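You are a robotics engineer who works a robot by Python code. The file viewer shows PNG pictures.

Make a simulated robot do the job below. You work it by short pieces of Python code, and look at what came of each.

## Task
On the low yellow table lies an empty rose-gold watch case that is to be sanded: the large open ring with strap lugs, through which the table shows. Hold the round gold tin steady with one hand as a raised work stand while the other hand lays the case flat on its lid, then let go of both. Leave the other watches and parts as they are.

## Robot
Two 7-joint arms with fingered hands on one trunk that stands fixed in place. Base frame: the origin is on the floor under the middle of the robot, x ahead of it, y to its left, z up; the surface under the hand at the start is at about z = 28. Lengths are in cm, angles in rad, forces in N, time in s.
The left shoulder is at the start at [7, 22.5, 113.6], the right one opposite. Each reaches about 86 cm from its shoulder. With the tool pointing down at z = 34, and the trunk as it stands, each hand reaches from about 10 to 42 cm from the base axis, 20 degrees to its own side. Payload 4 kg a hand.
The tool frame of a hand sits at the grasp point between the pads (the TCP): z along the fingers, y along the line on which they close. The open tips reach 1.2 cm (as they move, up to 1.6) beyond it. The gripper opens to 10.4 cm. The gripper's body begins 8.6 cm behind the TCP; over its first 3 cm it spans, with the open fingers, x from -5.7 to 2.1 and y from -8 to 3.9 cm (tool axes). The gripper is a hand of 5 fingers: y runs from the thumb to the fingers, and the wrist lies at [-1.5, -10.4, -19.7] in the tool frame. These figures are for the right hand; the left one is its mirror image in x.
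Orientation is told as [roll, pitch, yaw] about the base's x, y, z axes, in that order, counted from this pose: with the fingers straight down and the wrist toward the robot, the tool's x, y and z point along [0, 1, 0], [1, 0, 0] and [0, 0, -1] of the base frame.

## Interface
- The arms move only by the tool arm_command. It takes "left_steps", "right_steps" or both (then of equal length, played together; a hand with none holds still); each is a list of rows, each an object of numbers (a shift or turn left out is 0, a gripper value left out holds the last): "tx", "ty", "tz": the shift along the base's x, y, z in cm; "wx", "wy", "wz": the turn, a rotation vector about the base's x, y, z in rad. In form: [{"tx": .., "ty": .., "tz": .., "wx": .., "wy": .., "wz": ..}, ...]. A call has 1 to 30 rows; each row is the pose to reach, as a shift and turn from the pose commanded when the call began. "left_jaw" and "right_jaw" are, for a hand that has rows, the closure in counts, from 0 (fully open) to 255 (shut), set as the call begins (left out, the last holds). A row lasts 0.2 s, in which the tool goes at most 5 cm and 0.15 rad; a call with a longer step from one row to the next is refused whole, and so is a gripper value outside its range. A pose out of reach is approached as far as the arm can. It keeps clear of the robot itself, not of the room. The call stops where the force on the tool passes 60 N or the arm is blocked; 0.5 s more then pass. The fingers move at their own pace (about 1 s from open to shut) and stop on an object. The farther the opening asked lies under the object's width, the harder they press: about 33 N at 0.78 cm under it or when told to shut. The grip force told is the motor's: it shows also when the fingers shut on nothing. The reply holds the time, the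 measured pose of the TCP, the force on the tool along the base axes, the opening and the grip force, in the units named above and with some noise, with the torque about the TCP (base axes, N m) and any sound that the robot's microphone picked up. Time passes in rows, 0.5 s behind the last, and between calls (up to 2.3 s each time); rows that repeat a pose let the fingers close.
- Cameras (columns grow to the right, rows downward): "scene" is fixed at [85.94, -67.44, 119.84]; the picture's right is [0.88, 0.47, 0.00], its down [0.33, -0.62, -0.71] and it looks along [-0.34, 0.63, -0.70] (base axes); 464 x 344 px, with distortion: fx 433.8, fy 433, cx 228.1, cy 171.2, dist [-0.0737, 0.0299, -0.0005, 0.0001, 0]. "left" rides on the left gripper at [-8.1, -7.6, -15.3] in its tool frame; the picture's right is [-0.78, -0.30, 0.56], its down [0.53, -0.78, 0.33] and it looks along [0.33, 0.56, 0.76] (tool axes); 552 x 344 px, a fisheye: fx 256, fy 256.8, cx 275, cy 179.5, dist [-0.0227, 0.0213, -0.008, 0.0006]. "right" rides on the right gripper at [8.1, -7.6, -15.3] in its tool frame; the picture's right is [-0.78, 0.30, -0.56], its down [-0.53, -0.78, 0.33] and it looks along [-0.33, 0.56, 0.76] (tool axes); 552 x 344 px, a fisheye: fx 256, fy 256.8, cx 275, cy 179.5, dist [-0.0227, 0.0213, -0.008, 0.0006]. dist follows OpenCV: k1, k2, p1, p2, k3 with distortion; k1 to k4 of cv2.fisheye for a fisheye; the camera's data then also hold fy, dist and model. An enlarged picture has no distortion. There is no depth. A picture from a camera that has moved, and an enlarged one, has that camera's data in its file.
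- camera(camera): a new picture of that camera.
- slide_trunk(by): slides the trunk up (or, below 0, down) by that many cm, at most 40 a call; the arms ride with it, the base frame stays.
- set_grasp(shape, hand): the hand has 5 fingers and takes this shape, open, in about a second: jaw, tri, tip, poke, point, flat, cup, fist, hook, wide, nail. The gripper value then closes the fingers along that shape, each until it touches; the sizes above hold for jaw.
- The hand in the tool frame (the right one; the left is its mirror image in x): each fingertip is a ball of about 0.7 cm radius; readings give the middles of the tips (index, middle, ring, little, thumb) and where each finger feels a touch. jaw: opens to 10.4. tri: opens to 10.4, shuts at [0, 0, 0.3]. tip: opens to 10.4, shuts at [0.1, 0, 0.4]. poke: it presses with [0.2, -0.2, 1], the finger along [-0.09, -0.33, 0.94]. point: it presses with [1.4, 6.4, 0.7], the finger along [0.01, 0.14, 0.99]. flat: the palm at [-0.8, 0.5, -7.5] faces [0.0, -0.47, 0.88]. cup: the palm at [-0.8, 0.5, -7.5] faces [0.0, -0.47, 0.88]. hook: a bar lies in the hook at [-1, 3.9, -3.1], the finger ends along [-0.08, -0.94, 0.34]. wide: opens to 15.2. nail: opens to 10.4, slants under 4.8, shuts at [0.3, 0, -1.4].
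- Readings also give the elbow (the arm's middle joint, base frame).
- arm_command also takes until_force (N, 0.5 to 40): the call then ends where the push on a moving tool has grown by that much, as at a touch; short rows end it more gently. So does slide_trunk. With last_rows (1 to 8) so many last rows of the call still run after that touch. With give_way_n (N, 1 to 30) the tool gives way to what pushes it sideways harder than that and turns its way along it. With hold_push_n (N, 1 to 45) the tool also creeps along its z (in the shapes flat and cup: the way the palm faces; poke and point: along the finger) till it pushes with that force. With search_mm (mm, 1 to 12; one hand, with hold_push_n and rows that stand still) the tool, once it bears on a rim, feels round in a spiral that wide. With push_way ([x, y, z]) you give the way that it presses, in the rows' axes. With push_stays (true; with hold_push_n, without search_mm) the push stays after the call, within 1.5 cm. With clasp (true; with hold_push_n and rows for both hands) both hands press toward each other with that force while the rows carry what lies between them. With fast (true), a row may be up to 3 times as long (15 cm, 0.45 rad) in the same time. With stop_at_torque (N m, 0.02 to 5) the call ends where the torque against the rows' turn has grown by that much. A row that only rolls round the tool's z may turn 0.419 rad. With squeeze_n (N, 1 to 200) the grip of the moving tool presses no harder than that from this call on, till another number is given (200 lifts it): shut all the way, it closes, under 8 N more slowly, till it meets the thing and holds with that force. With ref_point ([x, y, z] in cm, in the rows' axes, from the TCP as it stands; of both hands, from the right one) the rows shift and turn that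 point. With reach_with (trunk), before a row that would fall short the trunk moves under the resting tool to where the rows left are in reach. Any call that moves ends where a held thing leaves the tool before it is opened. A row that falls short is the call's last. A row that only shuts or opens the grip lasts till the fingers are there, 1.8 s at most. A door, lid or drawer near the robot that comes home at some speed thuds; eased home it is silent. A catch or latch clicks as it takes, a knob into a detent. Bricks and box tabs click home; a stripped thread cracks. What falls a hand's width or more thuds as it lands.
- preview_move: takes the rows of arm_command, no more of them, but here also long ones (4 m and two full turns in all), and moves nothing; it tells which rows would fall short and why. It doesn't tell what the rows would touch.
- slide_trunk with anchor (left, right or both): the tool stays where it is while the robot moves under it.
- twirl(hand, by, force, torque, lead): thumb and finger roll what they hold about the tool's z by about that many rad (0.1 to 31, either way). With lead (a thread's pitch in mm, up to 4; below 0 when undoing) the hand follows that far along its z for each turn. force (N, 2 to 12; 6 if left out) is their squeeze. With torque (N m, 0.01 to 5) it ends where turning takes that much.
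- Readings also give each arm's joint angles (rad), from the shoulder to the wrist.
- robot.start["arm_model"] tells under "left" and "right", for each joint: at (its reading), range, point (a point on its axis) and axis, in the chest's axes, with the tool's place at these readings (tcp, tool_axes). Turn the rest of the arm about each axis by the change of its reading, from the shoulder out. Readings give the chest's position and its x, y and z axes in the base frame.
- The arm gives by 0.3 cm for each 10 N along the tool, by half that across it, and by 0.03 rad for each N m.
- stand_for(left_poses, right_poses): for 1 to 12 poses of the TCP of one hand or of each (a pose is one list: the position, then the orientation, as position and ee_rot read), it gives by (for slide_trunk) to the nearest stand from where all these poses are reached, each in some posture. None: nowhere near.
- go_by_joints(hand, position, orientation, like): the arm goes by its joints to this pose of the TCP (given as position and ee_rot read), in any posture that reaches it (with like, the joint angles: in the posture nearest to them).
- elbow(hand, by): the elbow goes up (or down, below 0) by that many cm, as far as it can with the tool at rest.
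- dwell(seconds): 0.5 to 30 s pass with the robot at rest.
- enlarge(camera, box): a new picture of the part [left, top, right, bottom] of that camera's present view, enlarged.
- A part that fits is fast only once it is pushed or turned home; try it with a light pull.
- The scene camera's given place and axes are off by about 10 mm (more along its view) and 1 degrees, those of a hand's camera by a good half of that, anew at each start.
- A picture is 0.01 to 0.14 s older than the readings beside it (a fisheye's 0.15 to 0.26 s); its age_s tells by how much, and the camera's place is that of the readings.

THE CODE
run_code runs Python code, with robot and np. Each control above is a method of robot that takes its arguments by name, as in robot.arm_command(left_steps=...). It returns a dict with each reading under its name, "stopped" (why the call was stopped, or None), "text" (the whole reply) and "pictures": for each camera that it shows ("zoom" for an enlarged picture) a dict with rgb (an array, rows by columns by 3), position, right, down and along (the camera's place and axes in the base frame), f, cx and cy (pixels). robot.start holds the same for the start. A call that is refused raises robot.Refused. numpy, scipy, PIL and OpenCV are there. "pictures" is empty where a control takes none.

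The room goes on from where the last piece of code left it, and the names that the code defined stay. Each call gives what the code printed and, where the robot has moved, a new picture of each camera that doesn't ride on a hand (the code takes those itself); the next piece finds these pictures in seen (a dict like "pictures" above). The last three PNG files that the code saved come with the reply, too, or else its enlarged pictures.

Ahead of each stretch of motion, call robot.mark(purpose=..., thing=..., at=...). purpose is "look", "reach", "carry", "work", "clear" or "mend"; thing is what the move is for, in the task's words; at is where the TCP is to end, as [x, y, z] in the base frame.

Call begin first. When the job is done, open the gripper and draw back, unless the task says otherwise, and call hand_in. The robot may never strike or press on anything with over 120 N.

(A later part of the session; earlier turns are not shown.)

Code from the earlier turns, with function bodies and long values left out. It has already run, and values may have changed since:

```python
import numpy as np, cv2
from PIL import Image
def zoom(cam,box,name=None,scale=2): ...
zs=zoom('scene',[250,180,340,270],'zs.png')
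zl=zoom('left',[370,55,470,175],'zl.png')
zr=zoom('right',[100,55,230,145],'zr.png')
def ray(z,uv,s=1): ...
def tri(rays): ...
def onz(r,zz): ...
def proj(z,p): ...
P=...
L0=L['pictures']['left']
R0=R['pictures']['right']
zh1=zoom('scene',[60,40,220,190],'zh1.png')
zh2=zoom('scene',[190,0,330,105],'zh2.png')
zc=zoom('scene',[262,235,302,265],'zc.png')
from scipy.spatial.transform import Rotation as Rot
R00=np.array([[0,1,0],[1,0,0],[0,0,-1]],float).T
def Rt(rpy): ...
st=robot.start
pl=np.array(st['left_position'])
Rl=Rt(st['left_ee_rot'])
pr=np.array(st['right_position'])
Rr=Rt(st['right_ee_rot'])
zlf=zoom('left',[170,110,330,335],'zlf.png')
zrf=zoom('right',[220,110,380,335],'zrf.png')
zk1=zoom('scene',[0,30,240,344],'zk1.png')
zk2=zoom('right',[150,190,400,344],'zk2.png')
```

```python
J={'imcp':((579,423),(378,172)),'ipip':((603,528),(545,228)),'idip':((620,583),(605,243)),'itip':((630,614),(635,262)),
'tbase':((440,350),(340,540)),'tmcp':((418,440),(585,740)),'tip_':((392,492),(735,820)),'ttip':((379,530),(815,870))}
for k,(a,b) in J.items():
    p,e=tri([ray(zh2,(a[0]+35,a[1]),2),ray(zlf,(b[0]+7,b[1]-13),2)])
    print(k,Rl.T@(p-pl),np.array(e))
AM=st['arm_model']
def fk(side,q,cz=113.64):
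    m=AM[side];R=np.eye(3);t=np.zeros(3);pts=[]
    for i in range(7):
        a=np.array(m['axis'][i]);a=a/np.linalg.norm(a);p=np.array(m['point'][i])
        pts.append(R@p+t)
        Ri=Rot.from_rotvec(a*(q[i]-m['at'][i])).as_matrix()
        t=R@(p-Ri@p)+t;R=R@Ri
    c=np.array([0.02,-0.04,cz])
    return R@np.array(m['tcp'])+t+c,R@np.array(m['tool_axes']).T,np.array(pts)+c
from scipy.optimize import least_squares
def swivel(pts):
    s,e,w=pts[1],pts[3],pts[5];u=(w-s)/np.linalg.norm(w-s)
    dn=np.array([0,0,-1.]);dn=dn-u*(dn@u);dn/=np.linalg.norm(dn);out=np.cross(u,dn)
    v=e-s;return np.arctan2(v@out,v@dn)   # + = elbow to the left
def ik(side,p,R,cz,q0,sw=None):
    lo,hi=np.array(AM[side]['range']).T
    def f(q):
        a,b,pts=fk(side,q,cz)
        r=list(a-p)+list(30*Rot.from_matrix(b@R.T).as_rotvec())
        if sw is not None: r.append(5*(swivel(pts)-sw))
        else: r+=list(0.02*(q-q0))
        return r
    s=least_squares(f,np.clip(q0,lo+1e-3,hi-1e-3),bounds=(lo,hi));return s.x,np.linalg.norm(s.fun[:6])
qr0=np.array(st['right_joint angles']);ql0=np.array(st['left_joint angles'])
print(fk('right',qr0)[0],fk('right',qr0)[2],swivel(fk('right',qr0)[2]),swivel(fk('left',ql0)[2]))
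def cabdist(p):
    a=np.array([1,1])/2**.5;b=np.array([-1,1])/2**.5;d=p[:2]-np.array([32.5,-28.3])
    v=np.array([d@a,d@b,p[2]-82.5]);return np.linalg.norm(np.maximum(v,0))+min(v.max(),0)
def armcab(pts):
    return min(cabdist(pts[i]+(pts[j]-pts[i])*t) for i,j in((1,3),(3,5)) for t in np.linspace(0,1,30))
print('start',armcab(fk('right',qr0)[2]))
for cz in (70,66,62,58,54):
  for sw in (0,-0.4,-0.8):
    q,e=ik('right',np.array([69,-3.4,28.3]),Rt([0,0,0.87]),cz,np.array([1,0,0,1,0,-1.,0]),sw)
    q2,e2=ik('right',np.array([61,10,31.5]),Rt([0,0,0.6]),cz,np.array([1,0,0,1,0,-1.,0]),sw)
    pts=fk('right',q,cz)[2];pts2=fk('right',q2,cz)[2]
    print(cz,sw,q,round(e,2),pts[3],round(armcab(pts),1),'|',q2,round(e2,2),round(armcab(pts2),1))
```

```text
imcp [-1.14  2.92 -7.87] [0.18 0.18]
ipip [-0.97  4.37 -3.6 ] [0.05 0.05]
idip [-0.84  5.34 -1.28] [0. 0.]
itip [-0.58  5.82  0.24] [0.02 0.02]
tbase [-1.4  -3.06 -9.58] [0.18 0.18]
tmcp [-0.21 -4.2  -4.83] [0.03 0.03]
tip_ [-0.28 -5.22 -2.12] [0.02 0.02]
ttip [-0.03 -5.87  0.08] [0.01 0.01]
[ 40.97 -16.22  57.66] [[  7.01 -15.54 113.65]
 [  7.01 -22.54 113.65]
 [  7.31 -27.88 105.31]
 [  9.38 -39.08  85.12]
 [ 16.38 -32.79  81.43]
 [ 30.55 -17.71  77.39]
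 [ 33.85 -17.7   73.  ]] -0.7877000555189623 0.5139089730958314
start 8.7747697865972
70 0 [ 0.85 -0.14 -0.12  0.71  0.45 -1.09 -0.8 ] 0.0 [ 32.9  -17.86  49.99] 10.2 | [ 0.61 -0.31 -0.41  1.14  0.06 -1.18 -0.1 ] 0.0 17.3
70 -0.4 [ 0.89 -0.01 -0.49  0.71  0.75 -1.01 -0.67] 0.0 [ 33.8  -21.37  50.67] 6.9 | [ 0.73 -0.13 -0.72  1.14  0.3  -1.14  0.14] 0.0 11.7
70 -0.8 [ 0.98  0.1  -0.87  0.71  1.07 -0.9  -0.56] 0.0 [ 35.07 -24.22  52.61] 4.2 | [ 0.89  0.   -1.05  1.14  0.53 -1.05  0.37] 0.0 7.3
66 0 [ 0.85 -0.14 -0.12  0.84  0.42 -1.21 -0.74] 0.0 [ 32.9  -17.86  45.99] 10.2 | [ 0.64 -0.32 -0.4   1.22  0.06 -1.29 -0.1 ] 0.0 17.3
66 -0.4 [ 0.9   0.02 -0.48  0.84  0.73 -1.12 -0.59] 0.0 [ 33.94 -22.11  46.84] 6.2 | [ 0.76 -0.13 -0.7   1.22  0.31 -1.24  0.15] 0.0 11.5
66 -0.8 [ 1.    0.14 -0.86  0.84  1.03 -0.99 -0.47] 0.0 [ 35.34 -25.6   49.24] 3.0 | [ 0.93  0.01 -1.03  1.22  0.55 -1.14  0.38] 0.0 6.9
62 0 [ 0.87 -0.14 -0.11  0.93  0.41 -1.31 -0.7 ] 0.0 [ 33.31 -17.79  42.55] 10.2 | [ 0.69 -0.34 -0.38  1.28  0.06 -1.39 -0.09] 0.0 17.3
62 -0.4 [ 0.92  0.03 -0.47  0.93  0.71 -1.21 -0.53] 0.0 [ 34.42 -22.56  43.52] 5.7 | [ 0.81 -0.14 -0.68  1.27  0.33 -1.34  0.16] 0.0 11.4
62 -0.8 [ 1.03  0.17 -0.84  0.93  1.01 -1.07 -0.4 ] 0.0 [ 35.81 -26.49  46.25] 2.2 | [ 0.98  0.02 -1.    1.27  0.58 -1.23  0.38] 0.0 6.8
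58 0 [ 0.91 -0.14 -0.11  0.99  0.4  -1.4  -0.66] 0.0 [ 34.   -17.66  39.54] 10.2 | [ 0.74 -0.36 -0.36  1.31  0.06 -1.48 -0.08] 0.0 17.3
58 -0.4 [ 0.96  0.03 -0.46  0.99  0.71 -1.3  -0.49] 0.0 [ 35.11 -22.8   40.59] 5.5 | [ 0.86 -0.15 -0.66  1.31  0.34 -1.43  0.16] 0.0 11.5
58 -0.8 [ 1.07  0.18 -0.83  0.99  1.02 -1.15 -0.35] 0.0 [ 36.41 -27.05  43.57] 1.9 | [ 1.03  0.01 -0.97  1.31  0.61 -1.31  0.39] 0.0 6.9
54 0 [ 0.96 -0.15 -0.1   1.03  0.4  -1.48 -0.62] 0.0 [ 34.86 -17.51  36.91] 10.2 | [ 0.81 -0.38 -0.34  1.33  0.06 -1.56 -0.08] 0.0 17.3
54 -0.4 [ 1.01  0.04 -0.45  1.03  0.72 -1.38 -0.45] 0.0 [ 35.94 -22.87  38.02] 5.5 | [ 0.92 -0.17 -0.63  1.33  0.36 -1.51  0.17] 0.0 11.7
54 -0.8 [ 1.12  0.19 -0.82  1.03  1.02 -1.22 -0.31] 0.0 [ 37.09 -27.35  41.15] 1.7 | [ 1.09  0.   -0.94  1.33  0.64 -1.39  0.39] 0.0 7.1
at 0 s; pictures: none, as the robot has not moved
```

```python
zts=zoom('scene',[256,186,296,216],'zts.png')
ztl=zoom('left',[385,120,433,168],'ztl.png')
ztr=zoom('right',[102,68,150,116],'ztr.png')
def rowto(p0,R0,p1,R1):
    w=Rot.from_matrix(R1@R0.T).as_rotvec();d=np.array(p1,float)-p0
    return dict(tx=float(d[0]),ty=float(d[1]),tz=float(d[2]),wx=float(w[0]),wy=float(w[1]),wz=float(w[2]))
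for dz in (36,40,44):
    r=robot.preview_move(right_steps=[rowto(pr,Rr,[69,-3.4,36+dz],Rt([0,0,.87])),rowto(pr,Rr,[69.5,-3.4,27.5+dz],Rt([0,0,.87])),rowto(pr,Rr,[61,10,32+dz],Rt([0,0,.6]))])
    print(dz,r)
```

```text
36 {'stopped': None, 'text': 'right hand would fall short: row 2 (row 2: the arm is stretched; short by 1.9 cm and 0.0 rad; another posture of the arm reaches the last pose; with reach_with the robot looks for a place from which the rows are in reach)\nright fingertips at the last pose, as now bent (base frame): [[65.4, 13.7, 67.8], [66.4, 12.4, 67.7], [67.4, 11.0, 68.1], [68.1, 9.6, 70.0], [56.1, 6.7, 67.9]]', 'right hand would fall short': 'row 2 (row 2: the arm is stretched; short by 1.9 cm and 0.0 rad; another posture of the arm reaches the last pose; with reach_with the robot looks for a place from which the rows are in reach)', 'right fingertips at the last pose, as now bent (base frame)': [[65.4, 13.7, 67.8], [66.4, 12.4, 67.7], [67.4, 11.0, 68.1], [68.1, 9.6, 70.0], [56.1, 6.7, 67.9]], 'pictures': {}}
40 {'stopped': None, 'text': 'every row is in reach\nright fingertips at the last pose, as now bent (base frame): [[65.4, 13.7, 71.8], [66.4, 12.4, 71.7], [67.4, 11.0, 72.1], [68.1, 9.6, 74.0], [56.1, 6.7, 71.9]]', 'every row is in reach': '', 'right fingertips at the last pose, as now bent (base frame)': [[65.4, 13.7, 71.8], [66.4, 12.4, 71.7], [67.4, 11.0, 72.1], [68.1, 9.6, 74.0], [56.1, 6.7, 71.9]], 'pictures': {}}
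44 {'stopped': None, 'text': 'every row is in reach\nright fingertips at the last pose, as now bent (base frame): [[65.4, 13.7, 75.8], [66.4, 12.4, 75.7], [67.4, 11.0, 76.1], [68.1, 9.6, 78.0], [56.1, 6.7, 75.9]]', 'every row is in reach': '', 'right fingertips at the last pose, as now bent (base frame)': [[65.4, 13.7, 75.8], [66.4, 12.4, 75.7], [67.4, 11.0, 76.1], [68.1, 9.6, 78.0], [56.1, 6.7, 75.9]], 'pictures': {}}
at 0 s; pictures: scene, zts.png, ztl.png, ztr.png
```

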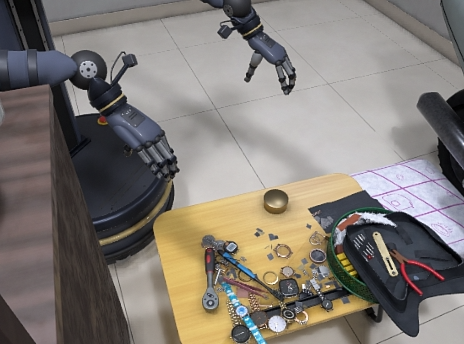

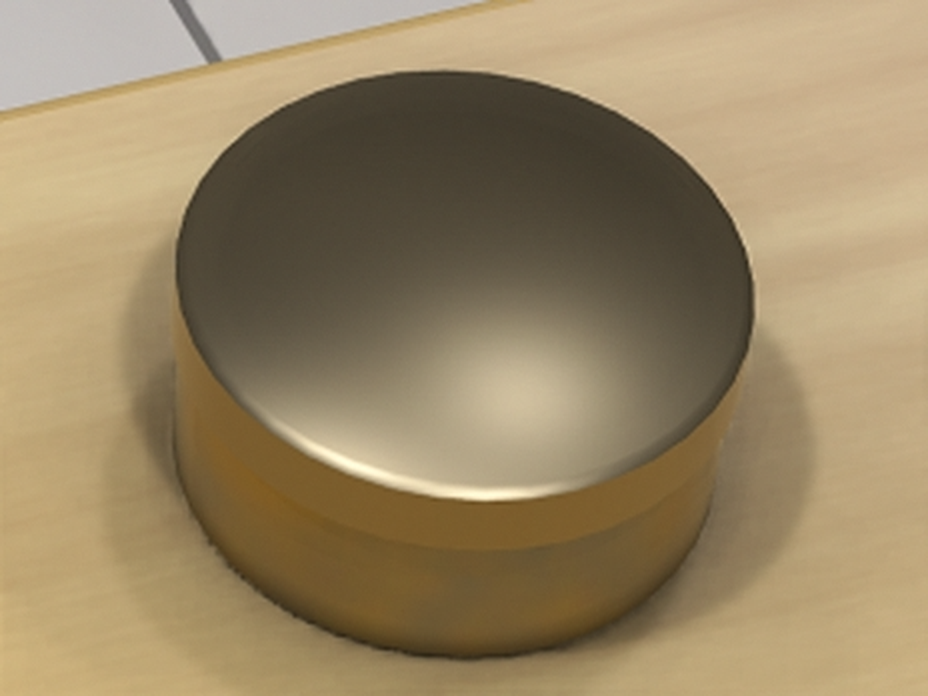

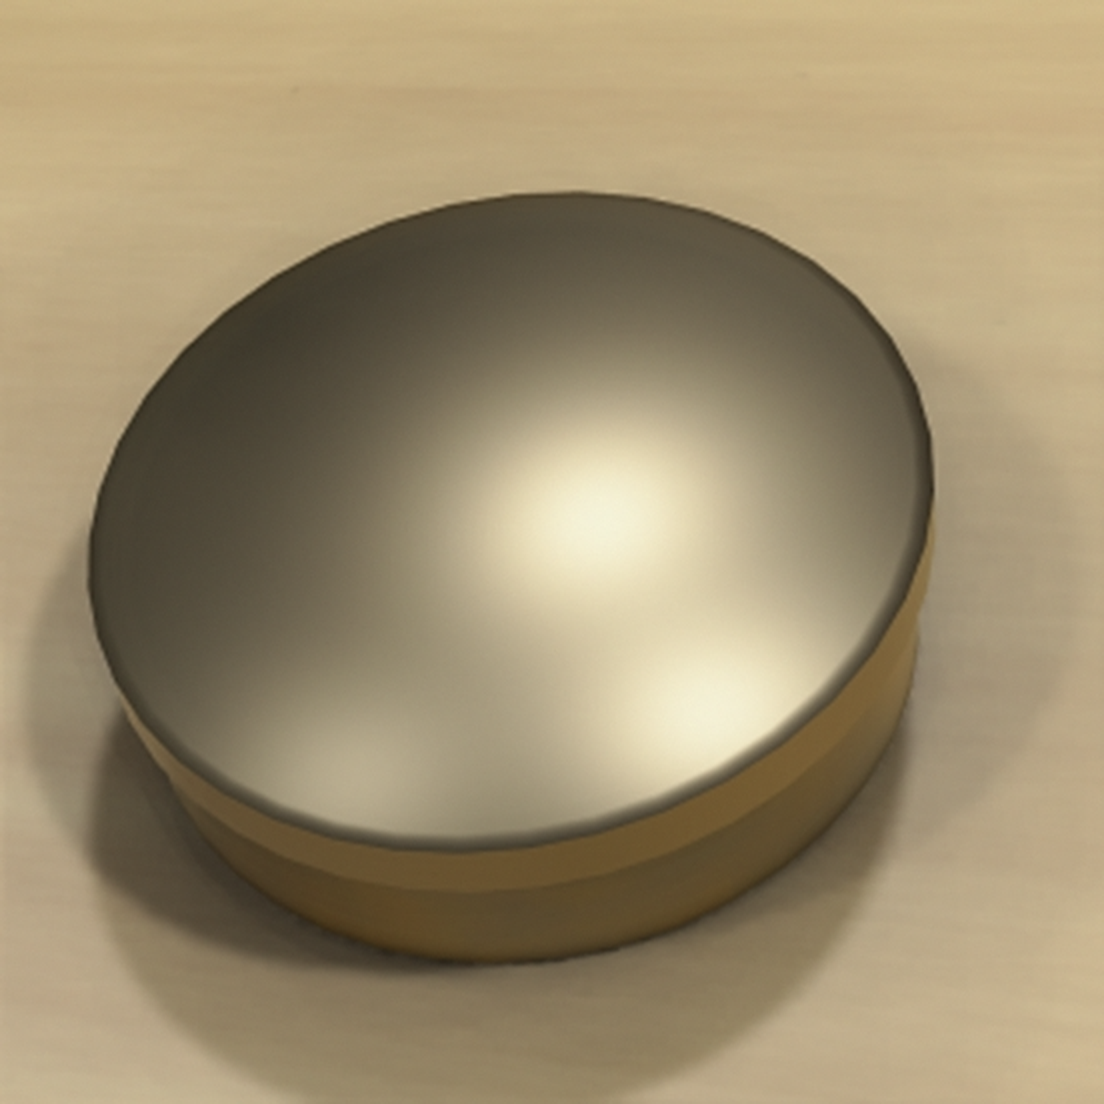

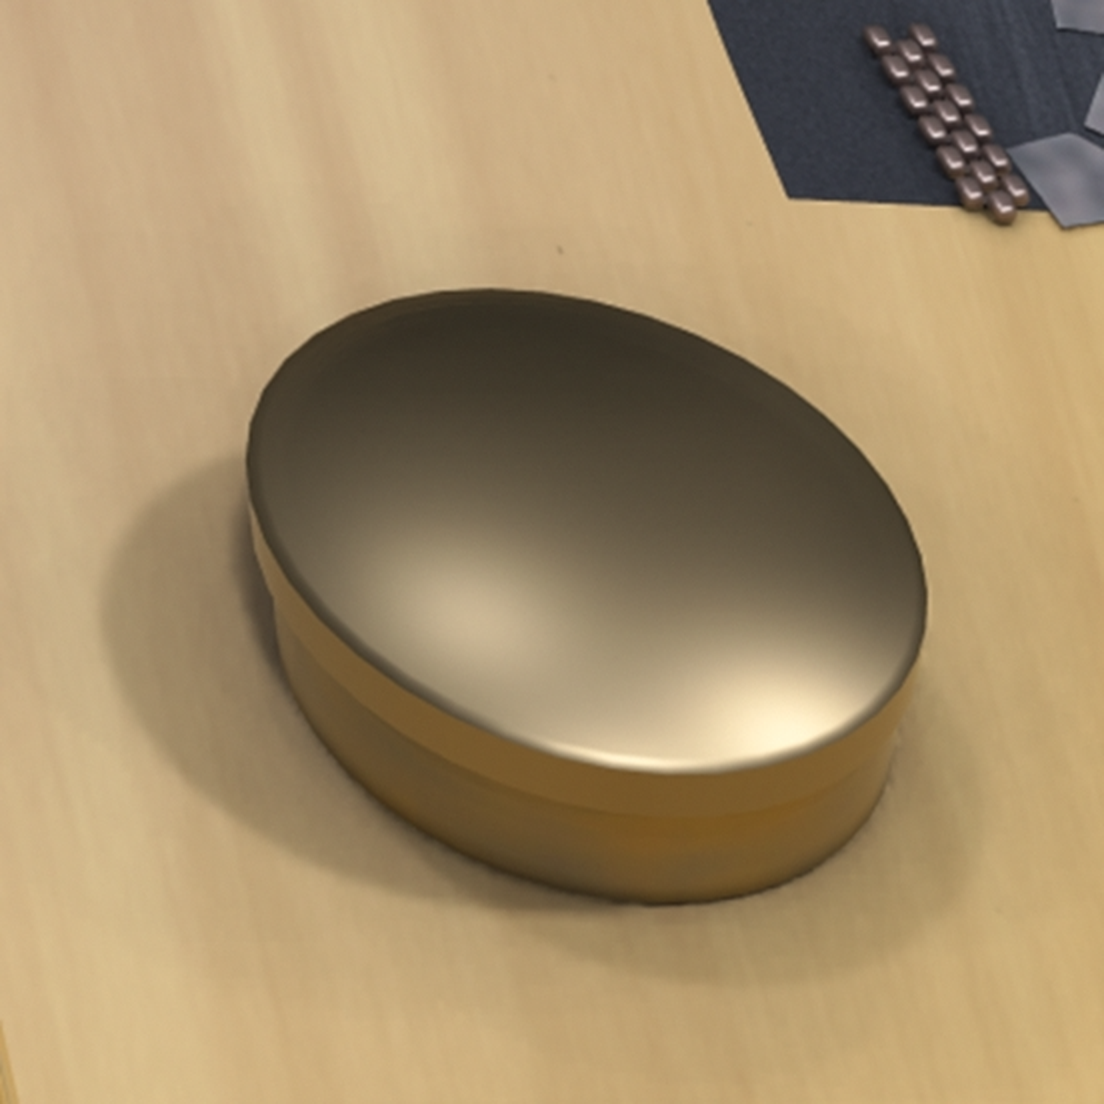

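```python
CI={'scene':0,'left':1,'right':2}
def corr(z,c):
    M=np.array([z['right'],z['down'],z['along']]).T
    U,_,Vt=np.linalg.svd(M);M=U@Vt
    M2=M@Rot.from_rotvec(c[3:]).as_matrix()
    o={k:v for k,v in z.items() if k!='rgb'}
    o.update(position=np.array(z['position'])+M@c[:3],right=M2[:,0],down=M2[:,1],along=M2[:,2]);return o
OBS=[];KN=[];CIRC=[]   # points, known points, circle edge points (all in 2x pixels)
def ob(cam,z,d,sig=0.03):
    for k,uv in d.items(): OBS.append((cam,z,k,uv,sig))
for k,v in P.items():
    if k in('lid','case'): continue
    for cam,z,uv in zip(('scene','left','right'),(zs,zl,zr),v): OBS.append((cam,z,k,uv,0.05))
ob('scene',zc,dict(lugA=(368,205),lugB=(258,340),lugC=(606,552),lugD=(718,412),c2a=(212,405),c2b=(281,535),c2c=(184,595),c2d=(108,467),pinA=(50,322),pinB=(186,234),pinC=(223,205),pinD=(226,353),c4=(190,136)))
ob('left',zl,dict(lugA=(633,456),lugB=(741,404),lugC=(640,293),lugD=(541,344),c2a=(784,388),c2b=(790,325),c2c=(868,307),c2d=(863,370),pinA=(844,439),pinB=(736,469),pinC=(705,478),pinD=(756,411),c4=(696,517)))
ob('right',zr,dict(lugA=(809,703),lugB=(863,750),lugC=(942,686),lugD=(893,639),c2a=(882,774),c2b=(928,772),c2c=(951,806),c2d=(904,810),pinA=(847,810),pinB=(812,763),pinC=(801,746),pinD=(859,764),c4=(767,747)))
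FLAT={'chip1','chip2','chip3','pc1','pc2','c2a','c2b','c2c','c2d','c4'}
ftl=[pl+Rl@np.array(t) for t in st['left_fingertips']];ftr=[pr+Rr@np.array(t) for t in st['right_fingertips']]
KN+= [('scene',zh2,ftl[0],(630,613),0.15),('scene',zh2,ftl[4],(378,531),0.15),('scene',zh1,ftr[3],(561,631),0.2),('scene',zh1,ftr[2],(592,644),0.2),('scene',zh1,ftr[4],(412,524),0.2),
      ('scene',zh1,pr+Rr@np.array([-1.5,-10.4,-19.7]),(227,141),0.25),
      ('left',zlf,ftl[0],(635,261),0.1),('left',zlf,ftl[1],(577,304),0.1),('left',zlf,ftl[2],(507,335),0.1),('left',zlf,ftl[4],(814,868),0.1),
      ('right',zrf,ftr[0],(486,247),0.1),('right',zrf,ftr[1],(547,294),0.1),('right',zrf,ftr[2],(618,327),0.1),('right',zrf,ftr[4],(295,884),0.1)]
def circ(cam,z,k,l): 
    for uv in l: CIRC.append((cam,z,k,uv))
circ('scene',zts,'top',[(177,270),(440,70),(753,300),(490,501),(300,454),(650,463),(260,130),(650,139)])
circ('scene',zts,'bot',[(470,657),(300,622),(620,621),(200,526),(700,533)])
circ('left',ztl,'top',[(88,570),(570,191),(933,480),(460,853),(300,259),(800,254),(200,779),(800,726)])
circ('left',ztl,'bot',[(510,963),(300,917),(700,917),(850,797)])
circ('right',ztr,'top',[(247,460),(490,288),(927,600),(690,773),(400,675),(750,362),(850,732)])
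circ('right',ztr,'bot',[(670,904),(450,848),(330,752),(830,857)])
def BA(zprior=(28,0.5),verbose=True):
    names=sorted({o[2] for o in OBS});ix={k:i for i,k in enumerate(names)}
    p0=np.array([tri([ray(o[1],o[3],2) for o in OBS if o[2]==k])[0] if sum(o[2]==k for o in OBS)>1 else [onz(ray(o[1],o[3],2),28) for o in OBS if o[2]==k][0] for k in names])
    x0=np.r_[np.zeros(18),28,61,10,3.45,3.3,3.0,p0.ravel()]
    cr=[ray(o[1],o[3],2) for o in OBS]
    def f(x):
        c=x[:18].reshape(3,6);zt=x[18];pts=x[24:].reshape(-1,3);r=[];cache={}
        def Z(cam,z):
            if id(z) not in cache: cache[id(z)]=corr(z,c[CI[cam]])
            return cache[id(z)]
        def res(cam,z,p,uv,sig):
            zz=Z(cam,z);dep=(p-zz['position'])@zz['along']
            return (proj(zz,p)*2+.5-uv)/(2*z['f'])*dep/sig
        for cam,z,k,uv,sig in OBS: r+=list(res(cam,z,pts[ix[k]],uv,sig))
        for cam,z,p,uv,sig in KN: r+=list(res(cam,z,p,uv,sig))
        for cam,z,k,uv in CIRC:
            p=onz(ray(Z(cam,z),uv,2),zt+(x[23] if k=='top' else 0.05))
            r.append((np.hypot(*(p[:2]-x[19:21]))-(x[21] if k=='top' else x[22]))/0.06)
        for k in FLAT:
            if k in ix: r.append((pts[ix[k],2]-zt-0.03)/0.05)
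        r+=list(c[0,:3]/[0.7,0.7,1.2])+list(c[0,3:]/0.012)
        for i in(1,2): r+=list(c[i,:3]/[0.4,0.4,0.6])+list(c[i,3:]/0.007)
        r.append((zt-zprior[0])/zprior[1])
        return np.array(r)
    s=least_squares(f,x0,loss='soft_l1',x_scale='jac');x=s.x
    sd=np.sqrt(np.diag(np.linalg.inv(s.jac.T@s.jac)))
    C=x[:18].reshape(3,6);PT={k:x[24:].reshape(-1,3)[i] for k,i in ix.items()}
    if verbose:
        print('rms',np.sqrt(np.mean(s.fun**2)),'max',np.abs(s.fun).max());print(np.c_[C[:,:3],np.degrees(C[:,3:])])
        print('table,tin xy,rtop,rbot,h',x[18:24],'sd',sd[18:24])
        lg=np.array([PT[k] for k in('lugA','lugB','lugC','lugD')]);ax=(lg[2]+lg[3]-lg[0]-lg[1])/2
        print('case',lg.mean(0),'axis deg',np.degrees(np.arctan2(ax[1],ax[0])),'len',np.linalg.norm(ax),'w',np.linalg.norm(lg[0]-lg[1]),'crown',PT['crown'],'sd',sd[24+3*ix['lugA']:27+3*ix['lugA']])
    return C,x[18:24],PT,s
C,T,PT,sol=BA()
zz=corr(zc,C[0])
for h in(0.4,0.6,0.8):
    q=np.array([onz(ray(zz,uv,2),T[0]+h) for uv in[(315,350),(665,385),(480,213),(490,503)]]);print(h,q,np.linalg.norm(q[0]-q[1]))
```

```text
rms 0.5539907471956422 max 2.941294980974994
[[-0.04  0.22 -0.06  0.08  0.75  0.  ]
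 [-0.06 -0.29 -0.32 -0.04  0.62 -0.55]
 [-0.13  0.01  0.65 -0.08 -0.28 -0.38]]
table,tin xy,rtop,rbot,h [27.94 61.15  9.85  3.44  3.29  3.09] sd [0.18 0.12 0.08 0.02 0.03 0.05]
case [69.16 -3.67 28.21] axis deg -9.644489017645482 len 4.5417477442313645 w 2.2868062957992534 crown [68.78 -5.78 28.26] sd [0.15 0.09 0.18]
0.4 [[67.36 -4.34 28.34]
 [70.97 -2.94 28.34]
 [68.27 -1.75 28.34]
 [69.86 -5.3  28.34]] 3.8733298226023205
0.6 [[67.4  -4.47 28.54]
 [71.01 -3.08 28.54]
 [68.31 -1.89 28.54]
 [69.89 -5.43 28.54]] 3.8648532813555914
0.8 [[67.44 -4.61 28.74]
 [71.04 -3.22 28.74]
 [68.34 -2.04 28.74]
 [69.93 -5.57 28.74]] 3.8563767401088644
at 0 s; pictures: none, as the robot has not moved
```

```python
def seg(a,b,r,n=6,r2=None):
    a=np.array(a,float);b=np.array(b,float);r2=r if r2 is None else r2
    return [np.r_[a+(b-a)*t,r+(r2-r)*t] for t in np.linspace(0,1,n)]
def chain(b,tip,Ls,bulge):
    # planar 3-link with bend toward 'bulge' sign in y
    b=np.array(b,float);tip=np.array(tip,float);d=np.linalg.norm(tip-b);u=(tip-b)/d
    n=np.array([0,bulge,0.]);n-=u*(n@u);n/=np.linalg.norm(n)
    for k in np.linspace(0,1.5,150):
        ang=np.array([0,-k,-2*k]);v=np.cumsum(np.c_[np.cos(ang),np.sin(ang)]*np.array(Ls)[:,None],0)
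        if np.linalg.norm(v[-1])<=d: break
    a=-np.arctan2(v[-1,1],v[-1,0]);v=v@np.array([[np.cos(a),np.sin(a)],[-np.sin(a),np.cos(a)]])
    return [b]+[b+u*x+n*y for x,y in v[:2]]+[tip]
def hand(tips,side):
    S={}
    mc=[(1.5,2.9,-7.9),(-0.6,3.2,-7.7),(-2.7,2.9,-7.9),(-4.8,2.2,-8.4)]
    for i,nm in enumerate(('index','middle','ring','little')):
        c=chain(mc[i],tips[i],[4.5,2.5,1.8],1)
        S[nm]=seg(c[0],c[1],1.05,6,1.0)+seg(c[1],c[2],1.0,4,0.9)+seg(c[2],c[3],0.85,4,0.7)
    c=chain((1.2,-3.1,-8.8),tips[4],[4.2,3.0,2.2],-1)
    S['thumb']=seg(c[0],c[1],1.45,6,1.2)+seg(c[1],c[2],1.05,4,0.95)+seg(c[2],c[3],0.9,4,0.7)
    S['palm']=sum([seg(m,(x,-4.2,-11.8),1.15,10,1.5) for m,x in zip(mc,(0.9,-0.7,-2.3,-4.0))],[])
    S['wrist']=seg((-1.5,-5.6,-13.3),(-1.5,-10.4,-19.7),3.4,6,4.0)
    cam=np.array([8.1,-7.6,-15.3])-1.3*np.array([-.33,.56,.76])
    S['cam']=[np.r_[cam,2.1]]+seg(cam,(1,-7.5,-16),0.8,5)
    nm=sum([[k]*len(v) for k,v in S.items()],[]);A=np.array(sum(S.values(),[]))
    if side=='left': A[:,0]*=-1
    return A,nm
def world(H,p,R): return np.c_[H[:,:3]@R.T+p,H[:,3]]
def clear(A,B,na=None,nb=None):
    D=np.linalg.norm(A[:,None,:3]-B[None,:,:3],axis=2)-A[:,3,None]-B[None,:,3]
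    i,j=np.unravel_index(D.argmin(),D.shape);return (round(D.min(),2),na[i],nb[j]) if na else D.min()
def jawtips(y,yr=None,yl=None):
    return [(0.6,y,0.3),(-1.1,y,0.4),(-2.8,y if yr is None else yr,0),(-4.25,y if yl is None else yl,-1.6),(0,-y,0.2)]
HL,nL=hand(jawtips(4.05,3.5,1.5),'left');HLo,_=hand(jawtips(5.6),'left')
HR,nR=hand([(0.5,3.2,-0.8),(-1.1,1.5,-3),(-2.7,1.5,-3),(-4.3,1.2,-3.5),(0.2,-3.2,-0.8)],'right')
def RL(th,al,ph): return (Rot.from_euler('z',ph)*Rot.from_euler('y',al)*Rot.from_euler('x',-th)).as_matrix()@R00
zt=T[0];tin=np.array([T[1],T[2],zt])
for th in (35,42,50):
  for al in (0,-7):
    for ph in (-30,-15,0,15):
        R=RL(*np.radians([th,al,ph]));W=world(HL,np.zeros(3),R);Wo=world(HLo,np.zeros(3),R)
        h=0.35-min((W[:,2]-W[:,3]).min(),(Wo[:,2]-Wo[:,3]).min())
        p=tin+[0,0,h];W=world(HL,p,R)
        tips=(np.array(jawtips(4.05))*[-1,1,1])@R.T+[0,0,h]
        print(th,al,ph,'h',round(h,1),tips[:,2],[clear(W,world(HR,tin+[0,0,3.3+0.0],Rt([0,0,np.radians(ps)])),nL,nR) for ps in (0,20,35,47,65)])
```

```text
35 0 -30 h 2.7 [2.75 1.7  1.05 1.53 2.49] [(np.float64(-1.74), 'palm', 'index'), (np.float64(-1.76), 'palm', 'index'), (np.float64(-1.53), 'palm', 'middle'), (np.float64(-1.77), 'middle', 'ring'), (np.float64(-1.91), 'palm', 'ring')]
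35 0 -15 h 2.7 [2.75 1.7  1.05 1.53 2.49] [(np.float64(-1.53), 'index', 'index'), (np.float64(-1.68), 'middle', 'index'), (np.float64(-1.76), 'palm', 'index'), (np.float64(-1.53), 'palm', 'index'), (np.float64(-1.66), 'index', 'ring')]
35 0 0 h 2.7 [2.75 1.7  1.05 1.53 2.49] [(np.float64(-1.97), 'cam', 'wrist'), (np.float64(-1.65), 'index', 'index'), (np.float64(-1.68), 'middle', 'index'), (np.float64(-1.92), 'index', 'middle'), (np.float64(-1.53), 'palm', 'middle')]
35 0 15 h 2.7 [2.75 1.7  1.05 1.53 2.49] [(np.float64(-4.17), 'cam', 'wrist'), (np.float64(-1.62), 'index', 'index'), (np.float64(-1.65), 'index', 'index'), (np.float64(-1.73), 'palm', 'index'), (np.float64(-1.76), 'palm', 'index')]
35 -7 -30 h 2.2 [2.81 1.76 1.12 1.59 1.56] [(np.float64(-2.85), 'cam', 'cam'), (np.float64(-1.83), 'palm', 'index'), (np.float64(-1.92), 'palm', 'index'), (np.float64(-1.78), 'palm', 'middle'), (np.float64(-1.93), 'palm', 'middle')]
35 -7 -15 h 2.2 [2.81 1.76 1.12 1.59 1.56] [(np.float64(-1.27), 'cam', 'cam'), (np.float64(-2.93), 'cam', 'cam'), (np.float64(-1.83), 'palm', 'index'), (np.float64(-1.95), 'palm', 'index'), (np.float64(-1.94), 'palm', 'middle')]
35 -7 0 h 2.2 [2.81 1.76 1.12 1.59 1.56] [(np.float64(-1.54), 'index', 'index'), (np.float64(-1.63), 'cam', 'cam'), (np.float64(-2.93), 'cam', 'cam'), (np.float64(-1.79), 'palm', 'index'), (np.float64(-1.92), 'palm', 'index')]
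35 -7 15 h 2.2 [2.81 1.76 1.12 1.59 1.56] [(np.float64(-3.12), 'cam', 'wrist'), (np.float64(-1.37), 'index', 'index'), (np.float64(-1.63), 'cam', 'cam'), (np.float64(-2.98), 'cam', 'cam'), (np.float64(-1.83), 'palm', 'index')]
42 0 -30 h 2.9 [3.1  1.89 1.05 1.27 2.77] [(np.float64(-1.73), 'index', 'index'), (np.float64(-1.7), 'index', 'ring'), (np.float64(-1.62), 'index', 'ring'), (np.float64(-1.69), 'index', 'ring'), (np.float64(-1.6), 'middle', 'little')]
42 0 -15 h 2.9 [3.1  1.89 1.05 1.27 2.77] [(np.float64(-1.56), 'index', 'index'), (np.float64(-1.57), 'index', 'index'), (np.float64(-1.7), 'index', 'ring'), (np.float64(-1.53), 'index', 'ring'), (np.float64(-1.67), 'index', 'ring')]
42 0 0 h 2.9 [3.1  1.89 1.05 1.27 2.77] [(np.float64(-1.63), 'index', 'index'), (np.float64(-1.61), 'index', 'index'), (np.float64(-1.57), 'index', 'index'), (np.float64(-1.81), 'index', 'middle'), (np.float64(-1.62), 'index', 'ring')]
42 0 15 h 2.9 [3.1  1.89 1.05 1.27 2.77] [(np.float64(-2.1), 'cam', 'wrist'), (np.float64(-1.75), 'index', 'index'), (np.float64(-1.61), 'index', 'index'), (np.float64(-1.64), 'index', 'index'), (np.float64(-1.7), 'index', 'ring')]
42 -7 -30 h 2.5 [3.18 1.98 1.14 1.36 1.87] [(np.float64(-2.46), 'cam', 'cam'), (np.float64(-1.67), 'index', 'ring'), (np.float64(-1.59), 'index', 'middle'), (np.float64(-1.49), 'middle', 'ring'), (np.float64(-1.75), 'palm', 'ring')]
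42 -7 -15 h 2.5 [3.18 1.98 1.14 1.36 1.87] [(np.float64(-2.61), 'cam', 'cam'), (np.float64(-1.59), 'index', 'middle'), (np.float64(-1.67), 'index', 'ring'), (np.float64(-1.81), 'index', 'middle'), (np.float64(-1.74), 'middle', 'ring')]
42 -7 0 h 2.5 [3.18 1.98 1.14 1.36 1.87] [(np.float64(-1.43), 'index', 'index'), (np.float64(-3.4), 'cam', 'cam'), (np.float64(-1.59), 'index', 'middle'), (np.float64(-1.6), 'palm', 'index'), (np.float64(-1.59), 'index', 'middle')]
42 -7 15 h 2.5 [3.18 1.98 1.14 1.36 1.87] [(np.float64(-1.5), 'cam', 'wrist'), (np.float64(-1.44), 'index', 'index'), (np.float64(-3.4), 'cam', 'cam'), (np.float64(-2.08), 'cam', 'cam'), (np.float64(-1.67), 'index', 'ring')]
50 0 -30 h 3.3 [3.54 2.18 1.13 1.05 3.15] [(np.float64(-1.7), 'index', 'index'), (np.float64(-1.44), 'index', 'middle'), (np.float64(-1.53), 'index', 'ring'), (np.float64(-1.72), 'index', 'little'), (np.float64(-1.3), 'index', 'little')]
50 0 -15 h 3.3 [3.54 2.18 1.13 1.05 3.15] [(np.float64(-1.96), 'cam', 'cam'), (np.float64(-1.59), 'index', 'index'), (np.float64(-1.44), 'index', 'middle'), (np.float64(-1.64), 'index', 'ring'), (np.float64(-1.63), 'index', 'ring')]
50 0 0 h 3.3 [3.54 2.18 1.13 1.05 3.15] [(np.float64(-2.52), 'cam', 'cam'), (np.float64(-1.6), 'index', 'index'), (np.float64(-1.59), 'index', 'index'), (np.float64(-1.62), 'index', 'middle'), (np.float64(-1.53), 'index', 'ring')]
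50 0 15 h 3.3 [3.54 2.18 1.13 1.05 3.15] [(np.float64(-1.57), 'thumb', 'thumb'), (np.float64(-2.94), 'cam', 'cam'), (np.float64(-1.6), 'index', 'index'), (np.float64(-1.64), 'index', 'index'), (np.float64(-1.44), 'index', 'middle')]
50 -7 -30 h 3.1 [3.84 2.48 1.44 1.36 2.46] [(np.float64(-1.75), 'index', 'index'), (np.float64(-1.68), 'index', 'middle'), (np.float64(-1.41), 'index', 'middle'), (np.float64(-1.6), 'index', 'ring'), (np.float64(-1.63), 'index', 'ring')]
50 -7 -15 h 3.1 [3.84 2.48 1.44 1.36 2.46] [(np.float64(-3.08), 'cam', 'cam'), (np.float64(-1.68), 'index', 'index'), (np.float64(-1.68), 'index', 'middle'), (np.float64(-1.55), 'index', 'ring'), (np.float64(-1.52), 'index', 'little')]
50 -7 0 h 3.1 [3.84 2.48 1.44 1.36 2.46] [(np.float64(-1.59), 'cam', 'cam'), (np.float64(-2.22), 'cam', 'cam'), (np.float64(-1.68), 'index', 'index'), (np.float64(-1.73), 'index', 'middle'), (np.float64(-1.41), 'index', 'middle')]
50 -7 15 h 3.1 [3.84 2.48 1.44 1.36 2.46] [(np.float64(-1.01), 'index', 'index'), (np.float64(-2.55), 'cam', 'cam'), (np.float64(-2.22), 'cam', 'cam'), (np.float64(-1.8), 'index', 'index'), (np.float64(-1.68), 'index', 'middle')]
at 0 s; pictures: none, as the robot has not moved
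```

```python
robot.mark(purpose='reach',thing='rose-gold watch case',at=[69.2,-3.65,28.4])
r=robot.set_grasp(shape='nail',hand='right');print(r['text'])
zn1=zoom('scene',[90,80,210,190],'zn1.png')
zn2=zoom('right',[220,110,400,335],'zn2.png')
last=r
```

```text
time_s: 0.9
left_position: [49.09, 26.38, 54.5]
left_ee_rot: [0.0, 0.001, 0.0]
left_force: [-0.4, -0.4, 0.0]
left_torque: [0.02, 0.0, 0.0]
left_opening: 10.36
left_grip_force: 0.1
left_shape: jaw
left_fingertips: [[-0.6, 5.87, 0.24], [1.1, 5.92, 0.38], [2.79, 5.96, 0.02], [4.28, 5.66, -1.89], [0.0, -5.92, 0.16]]
left_joint angles: [0.002, 0.325, -0.232, 1.44, 0.164, -0.742, 0.262]
left_elbow: [8.78, 32.87, 82.07]
right_position: [41.06, -16.13, 57.59]
right_ee_rot: [0.001, 0.001, 0.002]
right_force: [0.0, -1.2, 0.3]
right_torque: [0.02, 0.02, 0.04]
right_opening: 10.35
right_grip_force: 0.1
right_shape: nail
right_fingertips: [[0.04, 5.77, 0.32], [-0.86, -0.32, -4.31], [-2.49, -0.78, -5.01], [-3.5, -0.9, -5.45], [0.06, -5.92, 0.19]]
right_joint angles: [0.035, 0.569, -0.824, 1.778, -0.145, -0.981, 1.037]
right_elbow: [9.18, -39.04, 85.32]
trunk travel left (down, up): [-63.1, 30.9]
chest position: [0.02, -0.04, 113.64]
chest axes: [[1.0, -0.0001, -0.0001], [0.0001, 1.0, 0.0], [0.0001, 0.0, 1.0]]
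at 1 s; pictures: scene, zn1.png, zn2.png
```

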